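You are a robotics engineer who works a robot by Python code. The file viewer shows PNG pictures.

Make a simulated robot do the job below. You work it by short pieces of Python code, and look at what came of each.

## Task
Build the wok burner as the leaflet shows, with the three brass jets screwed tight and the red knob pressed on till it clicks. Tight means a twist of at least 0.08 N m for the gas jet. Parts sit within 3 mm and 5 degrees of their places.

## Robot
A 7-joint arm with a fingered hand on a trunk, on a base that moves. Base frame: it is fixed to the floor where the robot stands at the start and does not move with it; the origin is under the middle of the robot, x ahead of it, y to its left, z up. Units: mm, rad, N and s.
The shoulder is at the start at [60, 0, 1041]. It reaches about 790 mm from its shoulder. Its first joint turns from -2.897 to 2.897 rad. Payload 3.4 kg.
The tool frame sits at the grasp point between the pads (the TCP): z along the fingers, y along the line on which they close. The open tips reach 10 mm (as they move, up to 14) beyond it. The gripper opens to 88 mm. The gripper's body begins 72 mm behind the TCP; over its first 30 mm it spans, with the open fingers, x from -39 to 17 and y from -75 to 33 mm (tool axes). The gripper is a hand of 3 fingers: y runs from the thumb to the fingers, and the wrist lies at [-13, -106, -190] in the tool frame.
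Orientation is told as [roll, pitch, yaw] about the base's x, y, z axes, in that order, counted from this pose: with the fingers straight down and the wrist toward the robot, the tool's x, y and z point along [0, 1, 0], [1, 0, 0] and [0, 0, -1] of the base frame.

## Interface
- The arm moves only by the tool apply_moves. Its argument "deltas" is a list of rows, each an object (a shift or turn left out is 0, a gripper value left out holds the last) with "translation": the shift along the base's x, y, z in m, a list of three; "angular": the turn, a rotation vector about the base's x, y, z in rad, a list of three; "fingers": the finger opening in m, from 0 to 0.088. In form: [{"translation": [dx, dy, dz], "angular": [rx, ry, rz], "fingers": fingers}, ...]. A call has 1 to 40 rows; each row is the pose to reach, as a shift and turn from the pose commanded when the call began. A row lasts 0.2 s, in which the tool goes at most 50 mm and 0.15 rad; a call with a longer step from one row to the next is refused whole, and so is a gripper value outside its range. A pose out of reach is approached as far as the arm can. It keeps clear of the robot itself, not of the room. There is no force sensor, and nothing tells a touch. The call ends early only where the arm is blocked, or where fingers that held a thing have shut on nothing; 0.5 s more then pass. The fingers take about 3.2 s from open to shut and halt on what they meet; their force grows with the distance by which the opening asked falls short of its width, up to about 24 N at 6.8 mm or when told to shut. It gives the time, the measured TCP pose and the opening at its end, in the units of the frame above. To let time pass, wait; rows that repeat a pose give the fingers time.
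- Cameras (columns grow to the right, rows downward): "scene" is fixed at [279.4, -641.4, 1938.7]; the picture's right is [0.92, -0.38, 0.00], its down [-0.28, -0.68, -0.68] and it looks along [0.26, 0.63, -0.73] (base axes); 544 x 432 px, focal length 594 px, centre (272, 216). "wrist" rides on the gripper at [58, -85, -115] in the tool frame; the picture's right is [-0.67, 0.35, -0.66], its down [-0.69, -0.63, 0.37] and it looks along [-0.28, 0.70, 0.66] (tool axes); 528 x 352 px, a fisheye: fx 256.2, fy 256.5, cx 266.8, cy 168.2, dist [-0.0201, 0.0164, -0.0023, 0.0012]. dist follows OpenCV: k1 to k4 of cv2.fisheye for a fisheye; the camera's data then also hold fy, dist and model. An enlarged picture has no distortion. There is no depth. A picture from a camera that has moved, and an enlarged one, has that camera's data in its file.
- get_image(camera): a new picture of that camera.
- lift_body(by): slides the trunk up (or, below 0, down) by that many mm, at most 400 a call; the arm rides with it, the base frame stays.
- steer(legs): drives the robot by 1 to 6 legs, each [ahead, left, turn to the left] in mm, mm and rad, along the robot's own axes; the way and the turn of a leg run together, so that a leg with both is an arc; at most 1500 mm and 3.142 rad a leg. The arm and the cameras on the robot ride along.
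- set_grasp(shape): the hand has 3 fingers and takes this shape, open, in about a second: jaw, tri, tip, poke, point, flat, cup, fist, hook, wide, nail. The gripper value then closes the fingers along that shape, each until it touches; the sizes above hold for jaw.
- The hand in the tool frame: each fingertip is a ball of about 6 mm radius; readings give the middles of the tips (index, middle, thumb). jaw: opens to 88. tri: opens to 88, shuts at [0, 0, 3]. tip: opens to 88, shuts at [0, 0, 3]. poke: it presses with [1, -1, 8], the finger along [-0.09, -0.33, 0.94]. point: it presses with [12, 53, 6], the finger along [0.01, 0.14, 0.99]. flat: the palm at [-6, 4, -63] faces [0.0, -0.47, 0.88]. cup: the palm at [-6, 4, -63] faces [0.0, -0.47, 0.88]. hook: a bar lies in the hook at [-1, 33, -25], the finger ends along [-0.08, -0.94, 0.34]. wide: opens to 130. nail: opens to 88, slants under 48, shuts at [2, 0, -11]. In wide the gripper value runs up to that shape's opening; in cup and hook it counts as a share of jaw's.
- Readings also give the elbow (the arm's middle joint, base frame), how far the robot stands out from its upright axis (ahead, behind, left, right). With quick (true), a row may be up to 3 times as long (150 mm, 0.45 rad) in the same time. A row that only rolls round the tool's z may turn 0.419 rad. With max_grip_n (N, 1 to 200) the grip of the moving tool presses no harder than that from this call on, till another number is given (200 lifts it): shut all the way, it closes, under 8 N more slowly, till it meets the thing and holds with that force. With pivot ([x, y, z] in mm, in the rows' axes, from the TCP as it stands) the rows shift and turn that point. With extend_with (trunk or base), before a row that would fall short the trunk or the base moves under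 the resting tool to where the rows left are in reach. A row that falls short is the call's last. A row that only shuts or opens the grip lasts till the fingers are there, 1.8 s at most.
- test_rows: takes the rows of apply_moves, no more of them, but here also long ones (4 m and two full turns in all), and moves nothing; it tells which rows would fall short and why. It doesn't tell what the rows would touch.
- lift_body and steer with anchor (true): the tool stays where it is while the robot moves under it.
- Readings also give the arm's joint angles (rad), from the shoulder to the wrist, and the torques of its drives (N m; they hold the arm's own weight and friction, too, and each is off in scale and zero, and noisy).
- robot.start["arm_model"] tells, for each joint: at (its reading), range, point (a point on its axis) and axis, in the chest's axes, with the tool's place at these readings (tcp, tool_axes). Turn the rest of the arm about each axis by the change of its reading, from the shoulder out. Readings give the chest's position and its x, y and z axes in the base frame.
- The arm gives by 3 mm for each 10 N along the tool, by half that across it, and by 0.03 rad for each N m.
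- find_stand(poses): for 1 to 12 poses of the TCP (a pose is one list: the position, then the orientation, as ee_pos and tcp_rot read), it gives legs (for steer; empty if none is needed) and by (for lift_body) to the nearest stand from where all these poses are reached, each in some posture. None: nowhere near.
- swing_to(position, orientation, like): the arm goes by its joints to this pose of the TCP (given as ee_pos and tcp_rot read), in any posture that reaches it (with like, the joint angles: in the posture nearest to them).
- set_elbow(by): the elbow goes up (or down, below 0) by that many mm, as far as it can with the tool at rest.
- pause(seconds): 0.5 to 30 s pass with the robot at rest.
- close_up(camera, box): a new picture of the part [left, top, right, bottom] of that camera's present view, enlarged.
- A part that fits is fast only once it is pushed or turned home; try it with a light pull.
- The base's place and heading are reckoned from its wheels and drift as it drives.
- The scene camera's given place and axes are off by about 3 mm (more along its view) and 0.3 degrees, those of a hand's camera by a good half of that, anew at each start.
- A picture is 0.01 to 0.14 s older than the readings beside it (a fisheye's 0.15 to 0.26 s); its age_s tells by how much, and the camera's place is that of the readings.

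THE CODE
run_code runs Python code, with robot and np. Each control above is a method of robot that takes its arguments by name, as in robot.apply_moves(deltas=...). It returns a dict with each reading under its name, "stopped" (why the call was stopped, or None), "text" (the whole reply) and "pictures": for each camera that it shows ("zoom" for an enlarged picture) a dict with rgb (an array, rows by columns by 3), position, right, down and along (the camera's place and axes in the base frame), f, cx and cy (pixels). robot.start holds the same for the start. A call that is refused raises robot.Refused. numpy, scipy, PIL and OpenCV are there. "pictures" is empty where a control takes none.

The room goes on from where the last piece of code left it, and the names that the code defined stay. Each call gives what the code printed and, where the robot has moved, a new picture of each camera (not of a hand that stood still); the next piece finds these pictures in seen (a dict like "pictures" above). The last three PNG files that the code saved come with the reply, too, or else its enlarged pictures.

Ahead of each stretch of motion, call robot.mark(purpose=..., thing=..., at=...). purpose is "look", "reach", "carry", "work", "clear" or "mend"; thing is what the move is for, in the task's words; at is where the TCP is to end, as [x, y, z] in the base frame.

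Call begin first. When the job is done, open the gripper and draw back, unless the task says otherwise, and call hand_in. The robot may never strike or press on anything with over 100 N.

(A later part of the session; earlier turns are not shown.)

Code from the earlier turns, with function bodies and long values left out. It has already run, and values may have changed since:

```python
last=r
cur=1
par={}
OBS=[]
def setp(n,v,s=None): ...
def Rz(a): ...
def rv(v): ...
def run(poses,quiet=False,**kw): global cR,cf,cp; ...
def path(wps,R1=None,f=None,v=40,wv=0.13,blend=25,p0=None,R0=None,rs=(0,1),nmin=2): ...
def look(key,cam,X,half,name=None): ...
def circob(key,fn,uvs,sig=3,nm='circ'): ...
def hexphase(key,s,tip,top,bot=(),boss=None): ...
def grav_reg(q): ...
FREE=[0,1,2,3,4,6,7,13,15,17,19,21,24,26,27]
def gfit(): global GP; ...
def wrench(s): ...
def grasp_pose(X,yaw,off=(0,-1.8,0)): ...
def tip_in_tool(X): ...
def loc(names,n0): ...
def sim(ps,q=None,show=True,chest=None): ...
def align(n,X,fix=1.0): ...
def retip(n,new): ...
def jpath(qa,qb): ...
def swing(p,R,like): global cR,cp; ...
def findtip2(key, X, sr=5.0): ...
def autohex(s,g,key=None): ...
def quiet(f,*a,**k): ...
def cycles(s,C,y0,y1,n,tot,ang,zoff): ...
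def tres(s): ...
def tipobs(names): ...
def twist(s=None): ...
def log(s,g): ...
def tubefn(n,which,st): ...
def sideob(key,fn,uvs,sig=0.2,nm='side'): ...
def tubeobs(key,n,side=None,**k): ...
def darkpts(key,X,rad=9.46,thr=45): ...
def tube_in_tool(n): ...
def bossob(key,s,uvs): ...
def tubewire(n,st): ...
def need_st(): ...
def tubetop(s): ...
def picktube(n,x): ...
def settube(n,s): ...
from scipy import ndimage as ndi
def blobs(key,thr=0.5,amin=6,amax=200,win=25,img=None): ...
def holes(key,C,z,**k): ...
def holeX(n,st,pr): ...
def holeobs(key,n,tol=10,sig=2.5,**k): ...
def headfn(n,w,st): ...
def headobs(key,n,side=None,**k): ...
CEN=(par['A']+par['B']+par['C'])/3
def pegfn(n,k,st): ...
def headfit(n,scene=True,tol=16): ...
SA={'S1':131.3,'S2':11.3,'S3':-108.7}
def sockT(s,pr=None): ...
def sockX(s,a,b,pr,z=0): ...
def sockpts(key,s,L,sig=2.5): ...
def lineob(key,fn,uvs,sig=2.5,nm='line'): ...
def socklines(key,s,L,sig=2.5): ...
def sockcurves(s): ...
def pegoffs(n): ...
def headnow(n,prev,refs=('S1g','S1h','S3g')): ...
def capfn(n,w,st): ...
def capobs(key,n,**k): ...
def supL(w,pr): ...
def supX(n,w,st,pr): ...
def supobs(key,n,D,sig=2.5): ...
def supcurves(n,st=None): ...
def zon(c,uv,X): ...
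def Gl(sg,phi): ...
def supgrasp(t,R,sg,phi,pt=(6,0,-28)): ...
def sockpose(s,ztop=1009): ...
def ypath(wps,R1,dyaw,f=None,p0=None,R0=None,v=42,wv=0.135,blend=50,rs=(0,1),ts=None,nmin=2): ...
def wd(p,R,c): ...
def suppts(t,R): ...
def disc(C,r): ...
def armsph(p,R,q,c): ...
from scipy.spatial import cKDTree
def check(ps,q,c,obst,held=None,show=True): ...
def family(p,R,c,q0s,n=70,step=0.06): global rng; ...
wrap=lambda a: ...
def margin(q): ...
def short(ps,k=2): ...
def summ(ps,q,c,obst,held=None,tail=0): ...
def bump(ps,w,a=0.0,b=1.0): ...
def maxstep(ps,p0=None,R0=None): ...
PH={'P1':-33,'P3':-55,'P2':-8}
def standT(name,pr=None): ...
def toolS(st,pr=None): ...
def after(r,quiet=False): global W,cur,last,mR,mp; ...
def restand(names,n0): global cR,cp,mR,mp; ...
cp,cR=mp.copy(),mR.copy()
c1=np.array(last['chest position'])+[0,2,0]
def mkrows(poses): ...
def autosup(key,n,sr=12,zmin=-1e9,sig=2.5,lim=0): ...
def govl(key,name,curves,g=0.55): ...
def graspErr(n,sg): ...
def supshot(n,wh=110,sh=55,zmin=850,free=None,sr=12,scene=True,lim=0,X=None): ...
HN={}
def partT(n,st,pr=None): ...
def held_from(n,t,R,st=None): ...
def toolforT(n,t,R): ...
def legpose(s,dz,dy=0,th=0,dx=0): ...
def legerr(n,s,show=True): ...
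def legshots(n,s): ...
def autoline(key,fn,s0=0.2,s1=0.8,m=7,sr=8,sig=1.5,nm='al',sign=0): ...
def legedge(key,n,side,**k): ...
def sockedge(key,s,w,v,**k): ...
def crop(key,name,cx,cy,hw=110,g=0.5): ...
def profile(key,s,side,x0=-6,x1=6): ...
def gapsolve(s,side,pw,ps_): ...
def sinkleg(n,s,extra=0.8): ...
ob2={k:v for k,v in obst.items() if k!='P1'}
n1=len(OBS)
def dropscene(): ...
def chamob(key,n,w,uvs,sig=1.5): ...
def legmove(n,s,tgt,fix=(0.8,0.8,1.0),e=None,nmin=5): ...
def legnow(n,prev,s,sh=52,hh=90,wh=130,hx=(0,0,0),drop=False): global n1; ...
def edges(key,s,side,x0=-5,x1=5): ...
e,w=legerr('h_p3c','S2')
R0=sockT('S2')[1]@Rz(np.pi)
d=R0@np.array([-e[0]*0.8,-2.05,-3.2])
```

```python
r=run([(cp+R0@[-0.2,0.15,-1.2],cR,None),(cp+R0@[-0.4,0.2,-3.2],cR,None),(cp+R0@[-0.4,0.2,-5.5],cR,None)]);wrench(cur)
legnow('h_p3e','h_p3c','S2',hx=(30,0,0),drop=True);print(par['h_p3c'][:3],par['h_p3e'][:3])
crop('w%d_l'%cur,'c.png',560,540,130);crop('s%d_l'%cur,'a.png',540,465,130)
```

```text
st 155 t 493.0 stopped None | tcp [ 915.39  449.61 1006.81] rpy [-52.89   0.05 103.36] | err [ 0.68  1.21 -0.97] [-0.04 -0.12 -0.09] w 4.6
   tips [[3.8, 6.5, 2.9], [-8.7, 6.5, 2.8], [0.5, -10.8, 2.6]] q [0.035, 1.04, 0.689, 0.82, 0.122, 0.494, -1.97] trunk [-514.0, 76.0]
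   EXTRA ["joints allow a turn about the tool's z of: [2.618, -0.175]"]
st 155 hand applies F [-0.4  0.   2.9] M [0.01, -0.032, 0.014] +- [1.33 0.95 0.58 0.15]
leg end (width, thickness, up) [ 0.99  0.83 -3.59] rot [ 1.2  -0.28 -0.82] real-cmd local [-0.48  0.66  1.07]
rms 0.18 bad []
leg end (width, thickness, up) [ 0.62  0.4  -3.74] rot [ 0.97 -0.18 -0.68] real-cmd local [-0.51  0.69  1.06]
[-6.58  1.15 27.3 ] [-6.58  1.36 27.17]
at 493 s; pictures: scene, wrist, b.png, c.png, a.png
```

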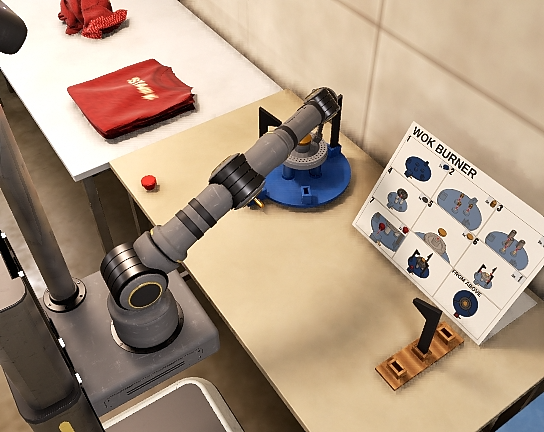

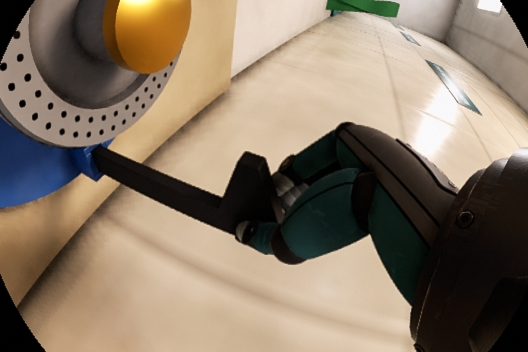

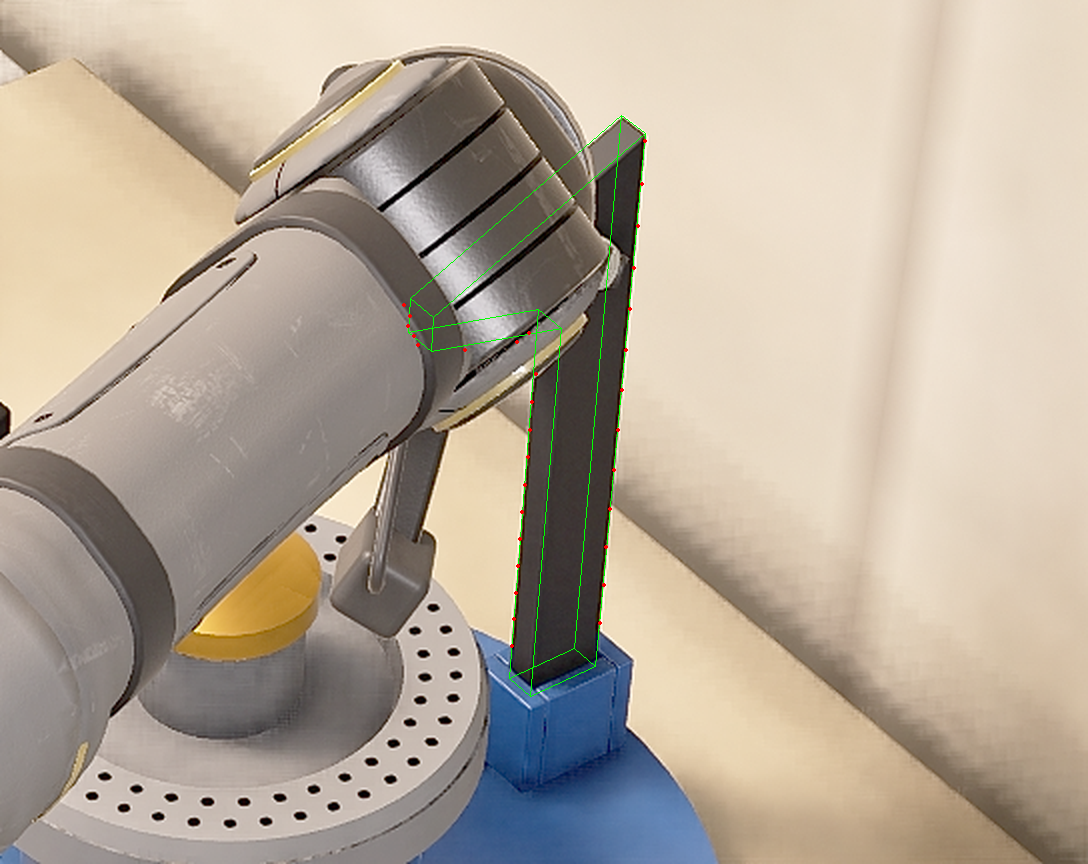

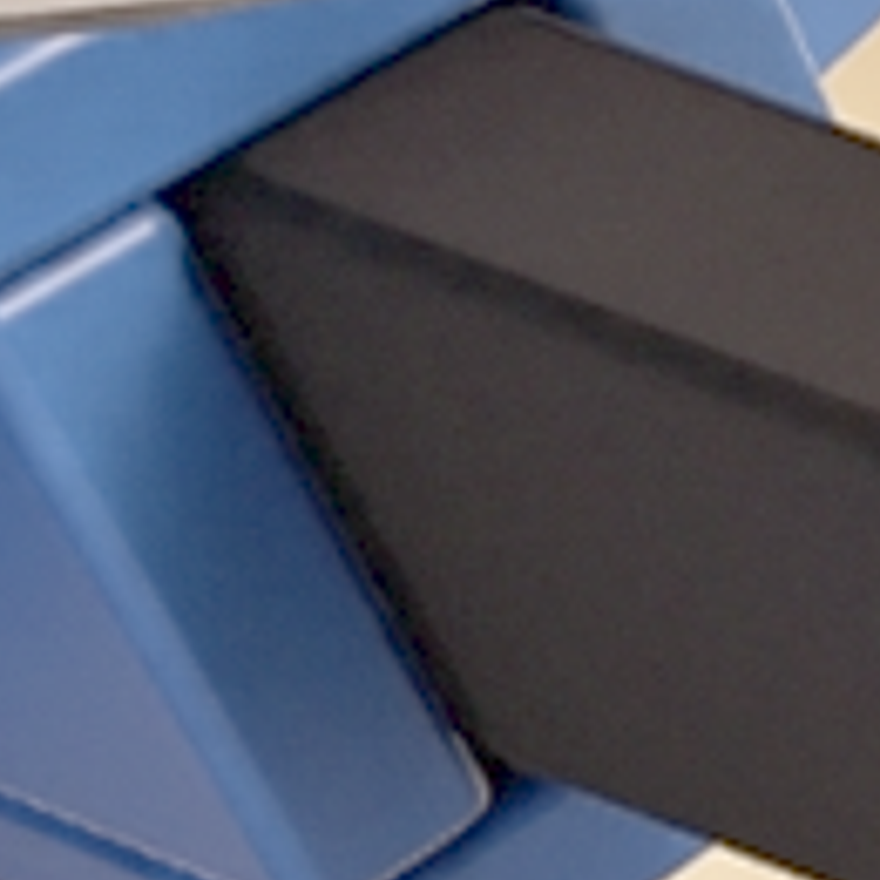

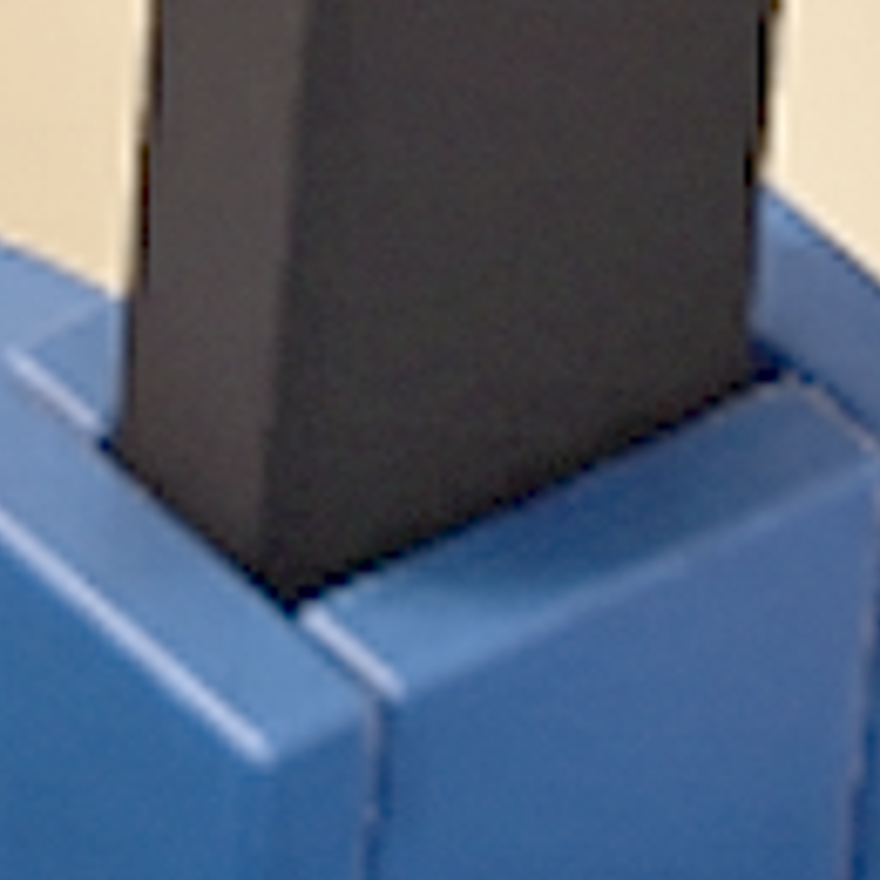

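```python
sinkleg('h_p3e','S2',1.2)
legnow('h_p3f','h_p3e','S2',hx=(30,0,0),drop=True)
```

```text
st 156 t 494.5 stopped None | tcp [915.8  446.58 981.33] rpy [-53.07  -0.85 103.81] | err [0.53 0.07 1.02] [ 0.18 -0.1  -0.12] w 4.6
   tips [[3.8, 6.5, 2.9], [-8.7, 6.5, 2.8], [0.5, -10.8, 2.6]] q [0.079, 1.082, 0.744, 0.874, 0.136, 0.436, -2.047] trunk [-514.0, 76.0]
   EXTRA ["joints allow a turn about the tool's z of: [2.618, -0.349]"]
st 156 hand applies F [-0.5 -0.4  0.1] M [0.012, -0.027, -0.01] +- [1.38 0.99 0.64 0.15]
leg end (width, thickness, up) [ -0.13  -0.09 -30.13] rot [ 0.02 -0.02 -0.28] real-cmd local [-0.68  0.63  2.16]
rms 0.47 bad []
leg end (width, thickness, up) [ -1.84  -2.18 -30.17] rot [-0.8   0.51 -0.51] real-cmd local [-0.68  0.68  2.19]
at 495 s; pictures: scene, wrist, b.png, c.png, a.png
```

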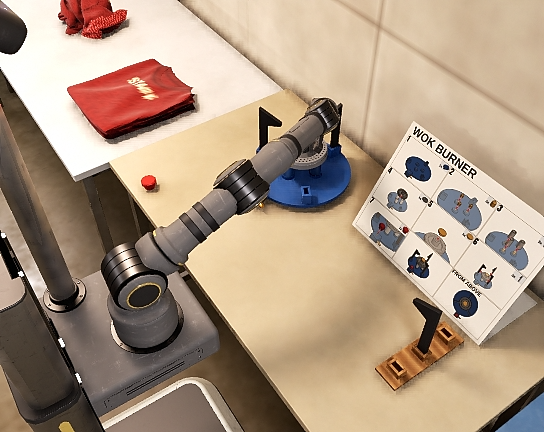

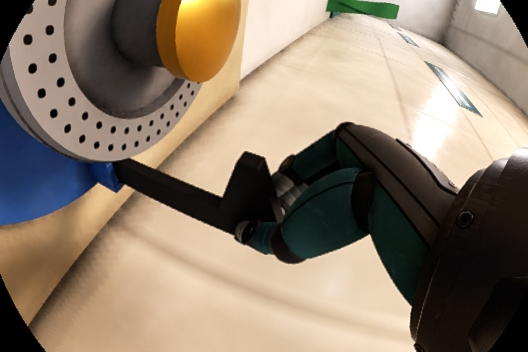

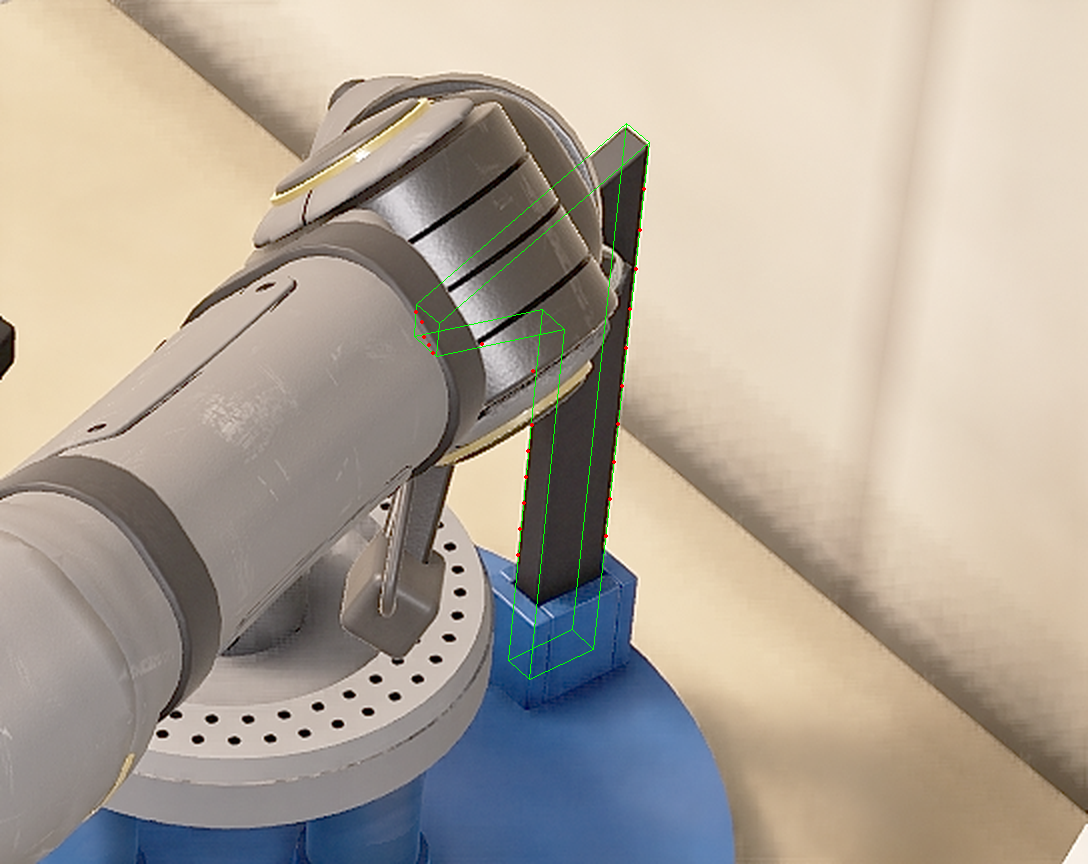

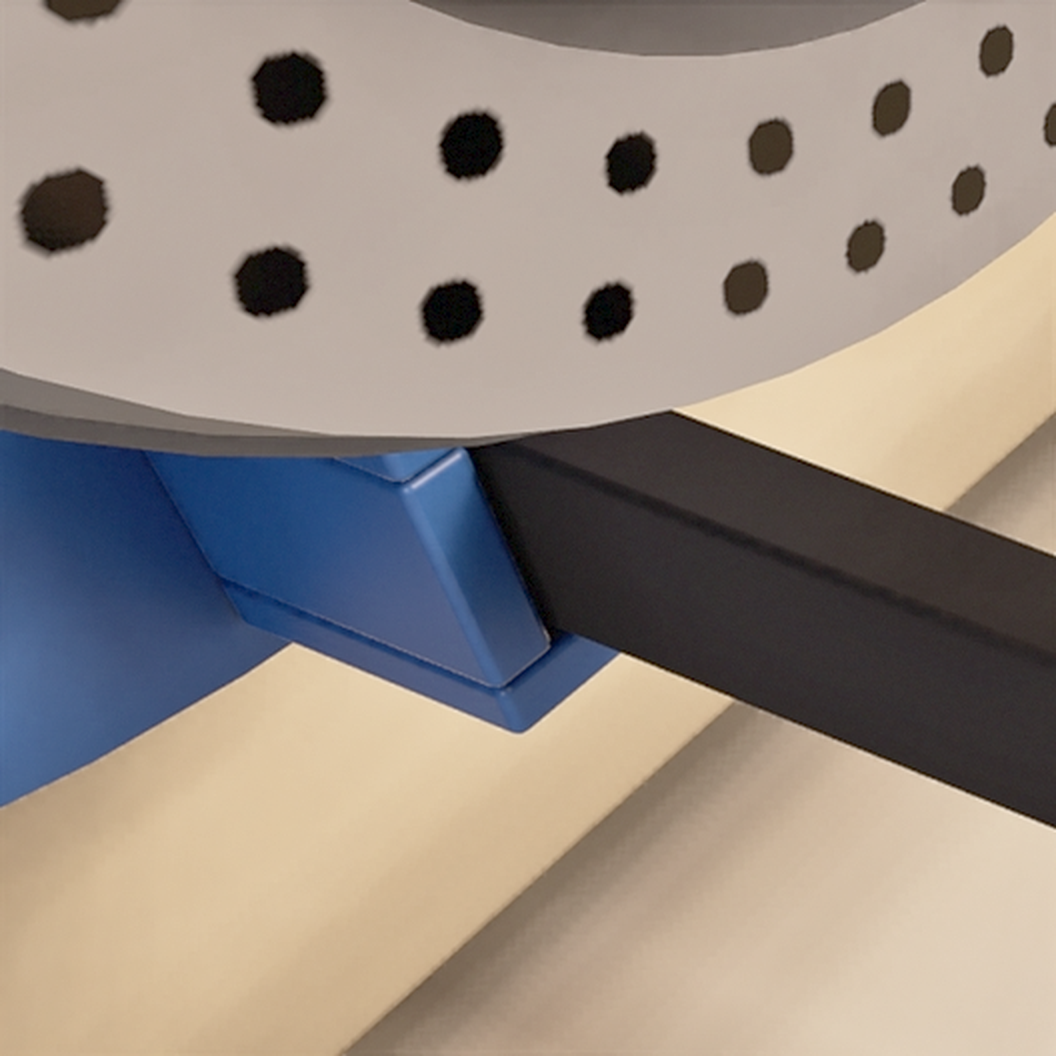

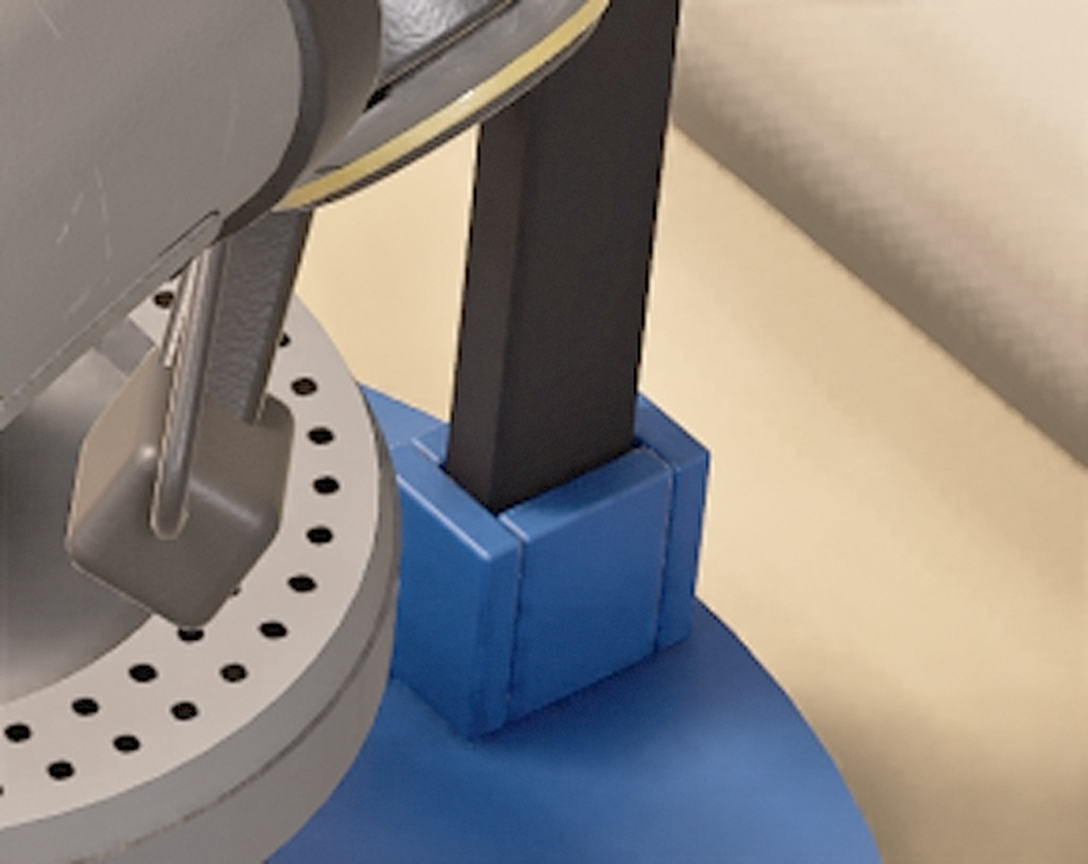

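```python
t,R=legpose('S2',-30.2);setp('Q2',np.r_[t,0,0,np.radians(SA['S2']+180)],[5,5,1,0.05,0.05,0.08]);ob2['S2']=suppts(t,R)
g,G=supgrasp(*partT('P2',cur),1,PH['P2']);pre=g-48*G[:,2]+[1,0,0]
p1=cp+[0,0,1.0];p2=p1-25*cR[:,2]+[0,0,32]
psA=[(p1,cR,34)]*2+path([p2],p0=p1,f=34,nmin=3)
psB=ypath([p2+[-25,-12,25],pre-50*G[:,2],pre],G,-92.5,p0=p2,rs=(0.05,0.85),ts=(0.03,0.6),f=34)
q3=summ(psA+psB+path([g],G,p0=pre,R0=G),np.array(last['joint angles']),c1,ob2)
T_=cKDTree(ob2['S2']);print([int(T_.query([p+R@[x,y,3] for x,y in((5,23),(-9,23),(0,-24))])[0].min()-6) for p,R,f in psA+psB[:4]])
txt=robot.test_rows(deltas=mkrows(psA+psB+[(g,G,None)]))['text'];print(txt)
assert 'every row' in txt
robot.mark(purpose="clear",thing="second pan support",at=[float(x) for x in p2])
r=run(psA);FREE.append(cur)
robot.mark(purpose="reach",thing="third pan support",at=[float(x) for x in g])
r=run(psB);FREE.append(cur)
supshot('P2',free=['n%d'%cur],sh=62,sr=16)
k='s%d_q'%cur;look(k,'scene',CEN+[0,0,70],62);govl(k,'a.png',supcurves('Q1')+supcurves('Q2'))
graspErr('P2',1)
```

```text
rows 27 err 0.001 wd 481 548 maxdq 0.13 
   qmin [ 0.06  0.38  0.08  0.86  0.13  0.44 -2.04] qmax [ 0.83  1.09  0.75  1.4   0.44  0.91 -0.84] end [ 0.83  0.6   0.12  1.33  0.44  0.7  -1.09] 
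   {'burn': (53, 0, 0), 'P2': (23, 8, 26), 'S2': (19, 7, 0)}
[16, 16, 13, 18, 28, 39, 54, 66, 86]
every row is in reach
fingertips at the last pose, as now bent (base frame): [[817.0, -167.0, 966.0], [819.0, -180.0, 968.0], [800.0, -174.0, 968.0]]
st 157 t 496.1 stopped None | tcp [ 898.38  441.63 1028.92] rpy [-53.02  -0.85 103.87] | err [2.43 0.1  0.55] [ 0.17 -0.05 -0.06] w 31.3
   tips [[5.4, 23.8, 3.8], [-9.8, 22.7, 4.0], [0.4, -24.5, 2.5]] q [0.115, 0.935, 0.74, 0.983, 0.145, 0.456, -1.974] trunk [-514.0, 76.0]
   EXTRA ["joints allow a turn about the tool's z of: [2.793, -0.349]"]
st 158 t 501.3 stopped None | tcp [ 811.22 -163.59 1016.91] rpy [-8.26  0.14 11.4 ] | err [ 0.27 -2.31 -0.57] [-0.17  0.05  0.  ] w 31.4
   tips [[5.4, 23.8, 3.8], [-9.8, 22.7, 4.0], [0.4, -24.5, 2.5]] q [0.822, 0.562, 0.112, 1.237, 0.391, 0.817, -1.009] trunk [-514.0, 76.0]
   EXTRA ["joints allow a turn about the tool's z of: [2.094, -0.698]"]
rms 1.15 bad [('w158', 'P2tt-tb-', 1.9), ('w158', 'P2ob+ot+', 2.3)]
rms 0.48 bad []
[35, 50] P2 [ 812.07 -175.47  995.17] [ -0.11   0.04 101.4 ]
to go (tool axes) [ 3.78  0.62 47.06] [-0.14  0.22 -0.05] real-cmd [-0.77 -3.72 -0.41]
at 501 s; pictures: scene, wrist, c.png, b.png, a.png
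```

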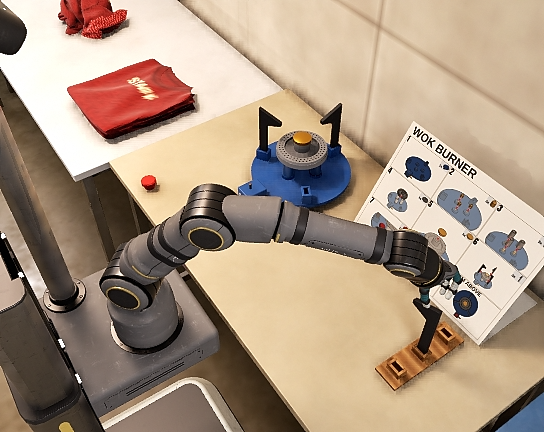

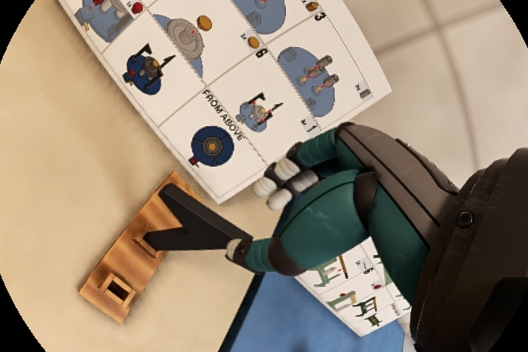

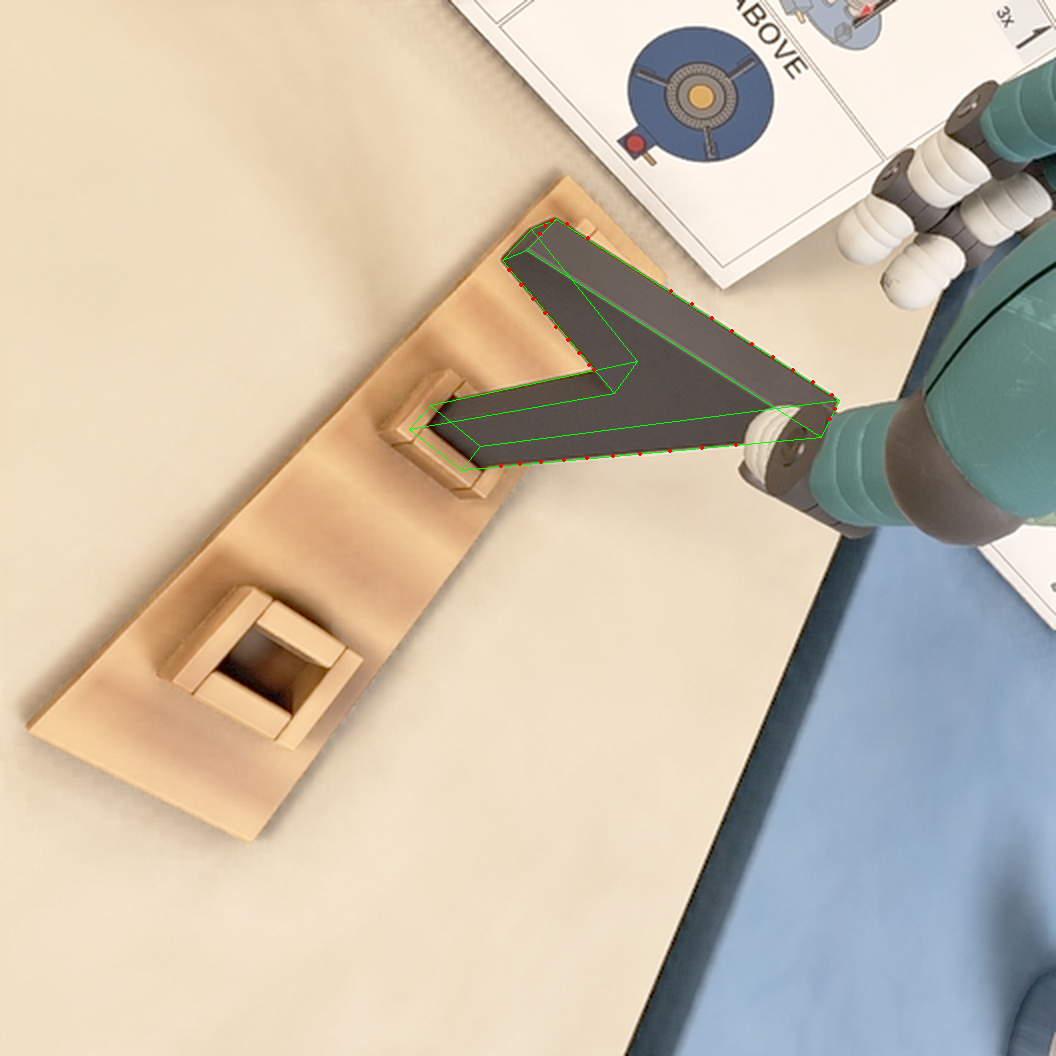

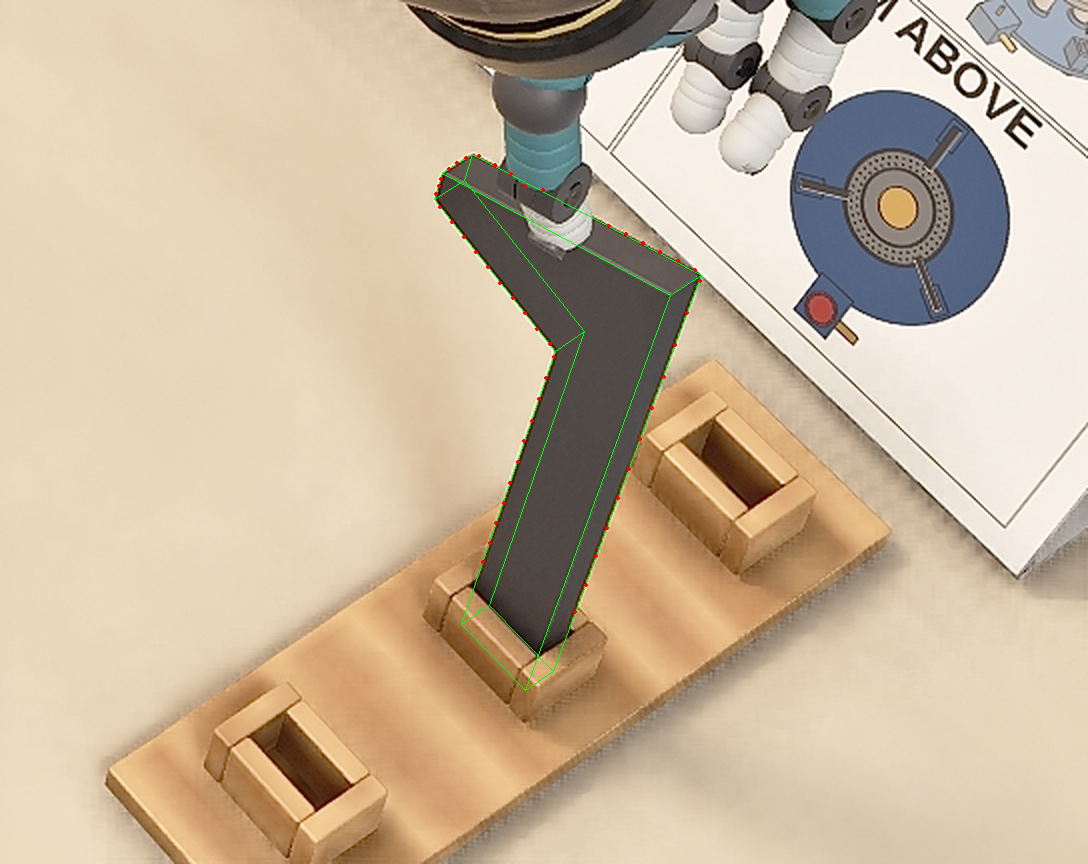

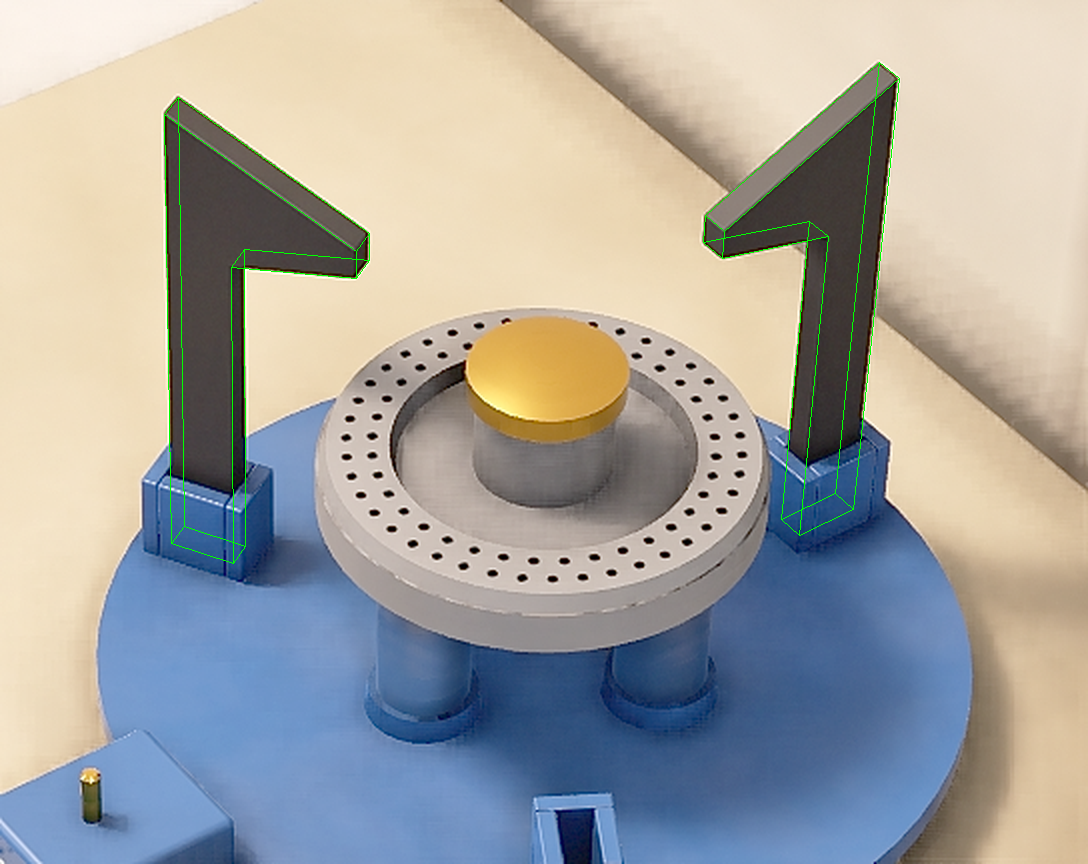

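```python
d,Q=graspErr('P2',1);d=d+0.6*(toolS(cur)[0]-cp-np.array([-1.2,-1.2,0]))
r=run(path([cp+d],nmin=5));FREE.append(cur)
par['n%d'%cur][:]=par['n158']
n0=supshot('P2',free=['n%d'%cur],scene=False,sr=14)
d,Q=graspErr('P2',1)
assert np.linalg.norm(d)<3.2
r=run([(cp,cR,0)],max_grip_n=12)
gfit();wrench(cur)
setp('P2b',par['P2'],[2,2,0.5,0.05,0.05,0.08]);par['n%d'%cur][:]=par['n%d'%(cur-1)]
supshot('P2b',free=['n%d'%cur,'P2b'],sh=62)
assert 1<r['gripper_width']<8 and abs(par['P2b']-par['P2'])[:3].max()<3
HN['h_p2']=Gl(1,PH['P2']).T
held_from('h_p2',*partT('P2b',cur));print(par['h_p2'][:3],np.degrees(par['h_p2'][3:]));x0=par['h_p2'].copy()
g2,G2=supgrasp(*sockpose('S3'),1,PH['P2'])
robot.mark(purpose="carry",thing="third pan support",at=[float(x) for x in g2])
r=run(path([cp+[0,0,36]],nmin=5));wrench(cur);par['n%d'%cur][:]=par['n%d'%(cur-1)]
supshot('h_p2',free=['n%d'%cur,'h_p2'],wh=120,sh=62,zmin=0,sr=16,lim=4)
```

```text
to go (tool axes) [ 3.78  0.62 47.06] [-0.14  0.22 -0.05] real-cmd [-0.77 -3.72 -0.41]
st 159 t 502.8 stopped None | tcp [ 813.91 -165.64  969.33] rpy [-8.31  0.18 11.43] | err [ 1.65  0.08 -0.79] [-0.23  0.07  0.03] w 31.4
   tips [[5.4, 23.8, 3.8], [-9.8, 22.7, 4.0], [0.4, -24.5, 2.5]] q [0.841, 0.611, 0.136, 1.314, 0.421, 0.702, -1.077] trunk [-514.0, 76.0]
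   EXTRA ["joints allow a turn about the tool's z of: [2.269, -0.698]"]
rms 0.32 bad []
rms 0.28 bad []
[28] P2 [ 812.07 -175.47  995.17] [ -0.11   0.04 101.4 ]
to go (tool axes) [-0.26 -2.    0.06] [-0.17  0.29 -0.  ] real-cmd [ 0.88 -1.56 -0.15]
st 160 t 504.5 stopped None | tcp [ 813.98 -165.78  968.83] rpy [-8.32  0.18 11.41] | err [ 1.72 -0.06 -1.3 ] [-0.23  0.07  0.01] w 4.4
   tips [[5.7, 6.4, 3.6], [-9.7, 7.3, 3.0], [1.4, -11.2, 1.2]] q [0.841, 0.611, 0.136, 1.316, 0.421, 0.7, -1.079] trunk [-514.0, 76.0]
   EXTRA ["joints allow a turn about the tool's z of: [2.269, -0.698]"]
res [0.249, 0.399, 0.152, 0.182, 0.044, 0.081, 0.033]
st 160 hand applies F [-0.5  0.5  0.6] M [-0.033, -0.004, -0.056] +- [0.94 0.54 0.71 0.08]
rms 1.1 bad [('s160', 'P2btt+tb+', 2.9), ('s160', 'P2btt+tt-', 3.6)]
rms 0.48 bad []
[25, 36] P2b [ 813.1  -174.52  994.93] [ -0.31   0.22 101.7 ]
[-7.46  1.49 26.57] [ 0.06 -0.09  0.33]
st 161 t 506.0 stopped None | tcp [ 812.89 -166.24 1006.01] rpy [-8.24  0.19 11.47] | err [ 0.63 -0.53 -0.12] [-0.16  0.1   0.07] w 3.0
   tips [[5.7, 6.4, 3.6], [-8.8, 7.4, 4.1], [1.0, -10.1, 2.7]] q [0.826, 0.576, 0.117, 1.25, 0.396, 0.792, -1.023] trunk [-514.0, 76.0]
   EXTRA ["joints allow a turn about the tool's z of: [2.094, -0.698]"]
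st 161 hand applies F [-0.1 -0.1  2.9] M [-0.003, 0.025, -0.079] +- [0.91 0.54 0.65 0.08]
rms 1.93 bad [('w161', 'h_p2ot-tt-', 2.0), ('s161', 'h_p2ot-tt-', 4.1), ('s161', 'h_p2tt+tt-', 5.1)]
rms 0.57 bad []
[35, 42] h_p2 [-7.85  0.83 26.88] [ 1.8  -1.86  2.06]
at 506 s; pictures: scene, wrist, c.png, b.png
```

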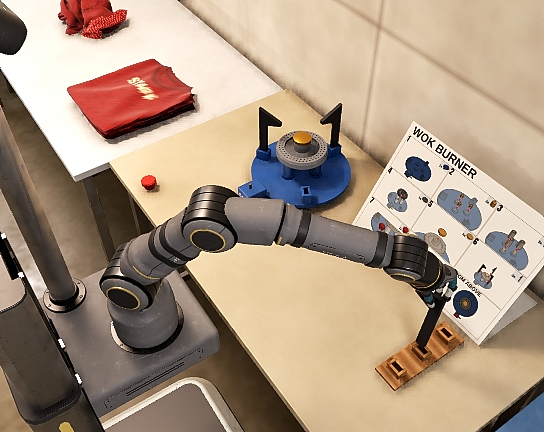

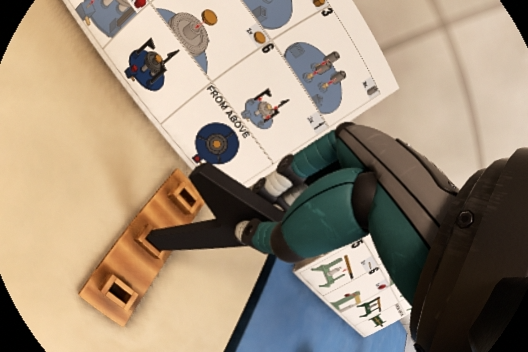

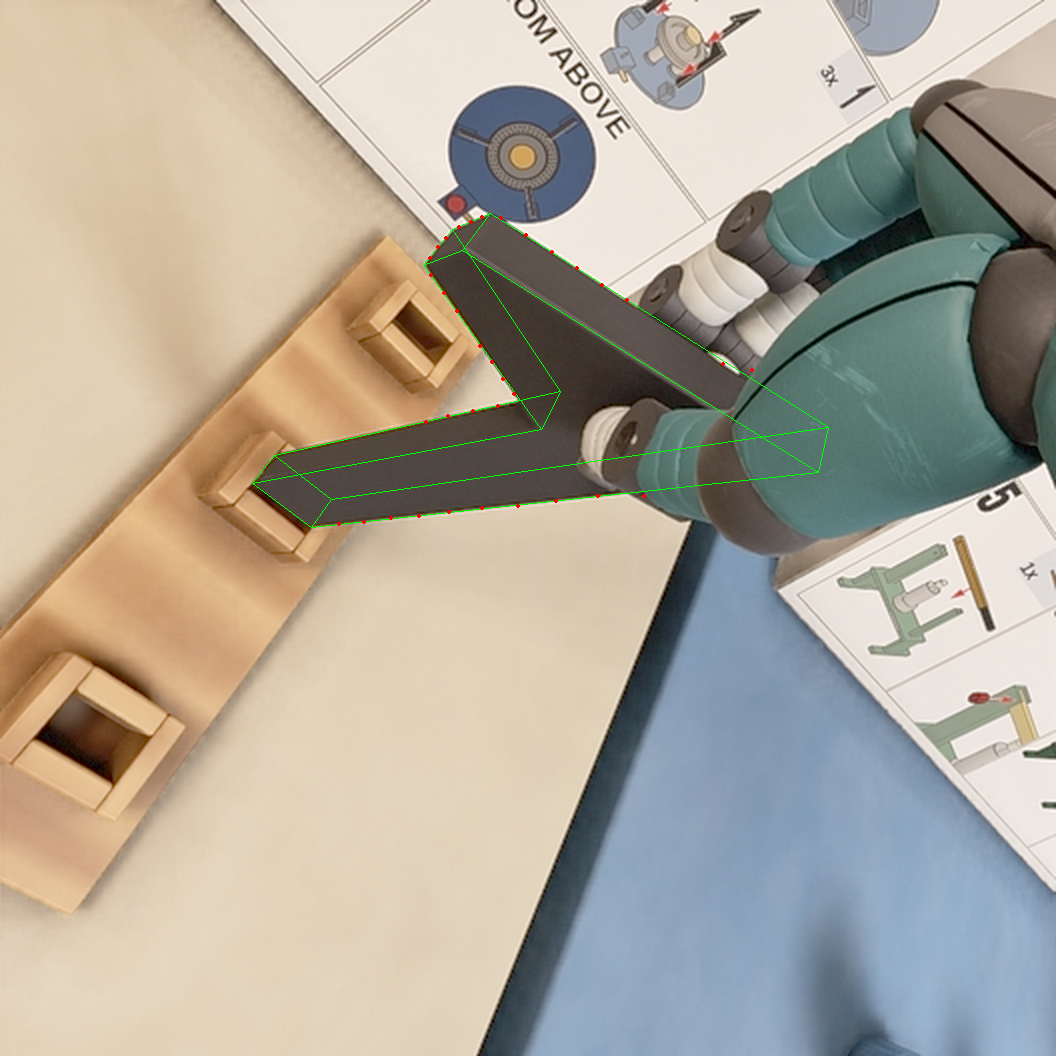

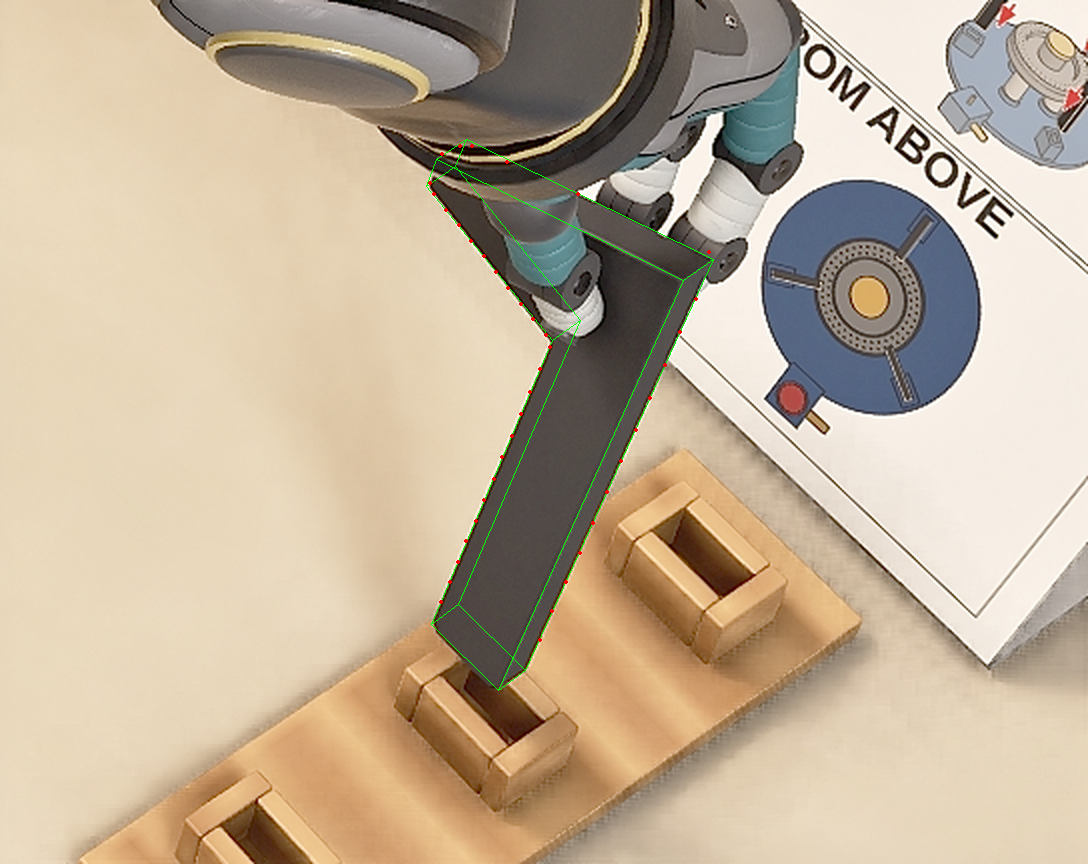

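```python
g2,G2=toolforT('h_p2',*legpose('S3',12));ob2.pop('P2',None)
t,R=partT('h_p2',cur);tt,RR=toolS(cur);held=(suppts(t,R)-tt)@RR
ps=ypath([cp+[0,25,25],g2+[0,-10,38],g2],G2,-32,rs=(0.05,0.85),v=38)
summ(ps,np.array(last['joint angles']),c1,ob2,held,2);print(maxstep(ps))
txt=robot.test_rows(deltas=mkrows(ps))['text'];print(txt)
assert 'every row' in txt
r=run(ps);wrench(cur)
setp('h_p2b',par['h_p2'],[3,3,1,0.09,0.09,0.09])
k='w%d_h'%cur;look(k,'wrist',par['head2'][:3]+[0,-20,-15],90);n1=len(OBS)
holeobs(k,'head2',tol=16,amin=5,thr=0.55);loc(['n%d'%cur],n1)
supshot('h_p2b',free=['h_p2b'],wh=120,sh=52,zmin=0,sr=16,lim=4);loc(['n%d'%cur,'h_p2b'],n1);legerr('h_p2b','S3')
legshots('h_p2b','S3')
```

```text
rows 16 err 0.001 wd 433 513 maxdq 0.25 
   qmin [-0.46  0.18 -0.05  1.18 -0.73  0.61 -0.99] qmax [0.81 0.57 0.12 1.68 0.39 1.24 1.19] end [-0.46  0.57  0.04  1.2  -0.73  1.21  1.19] 
   {'burn/part': (44, 13)}
(np.float64(36.1), 0.04888088498786983)
every row is in reach
fingertips at the last pose, as now bent (base frame): [[791.0, 322.0, 1020.0], [786.0, 309.0, 1022.0], [773.0, 324.0, 1021.0]]
st 162 t 509.9 stopped None | tcp [ 783.54  324.46 1022.83] rpy [ -9.96  -1.9  -20.73] | err [ 1.89  0.61 -1.72] [-0.13 -0.06  0.01] w 3.0
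   tips [[5.7, 6.4, 3.6], [-8.8, 7.4, 4.1], [1.0, -10.1, 2.7]] q [-0.464, 0.579, 0.03, 1.196, -0.724, 1.208, 1.18] trunk [-514.0, 76.0]
   EXTRA ["joints allow a turn about the tool's z of: [0.698, -2.094]"]
st 162 hand applies F [ 0.1 -0.2  2.9] M [0.002, -0.031, -0.036] +- [0.8  0.52 0.6  0.08]
w162_h 110 matched 78 mean [-0.53 -1.84] sd [2.38 1.52]
rms 0.13 bad []
rms 1.0 bad [('s162', 'h_p2bap+ib+', 2.0)]
rms 0.45 bad []
[37, 44] h_p2b [-8.28  0.91 25.41] [ 1.34 -2.37 -1.55]
rms 0.29 bad []
leg end (width, thickness, up) [ 1.35 -2.2  10.46] rot [-0.54 -0.41 -3.68] real-cmd local [ 0.62 -0.73 -0.17]
at 510 s; pictures: scene, wrist, b.png, c.png, a.png
```

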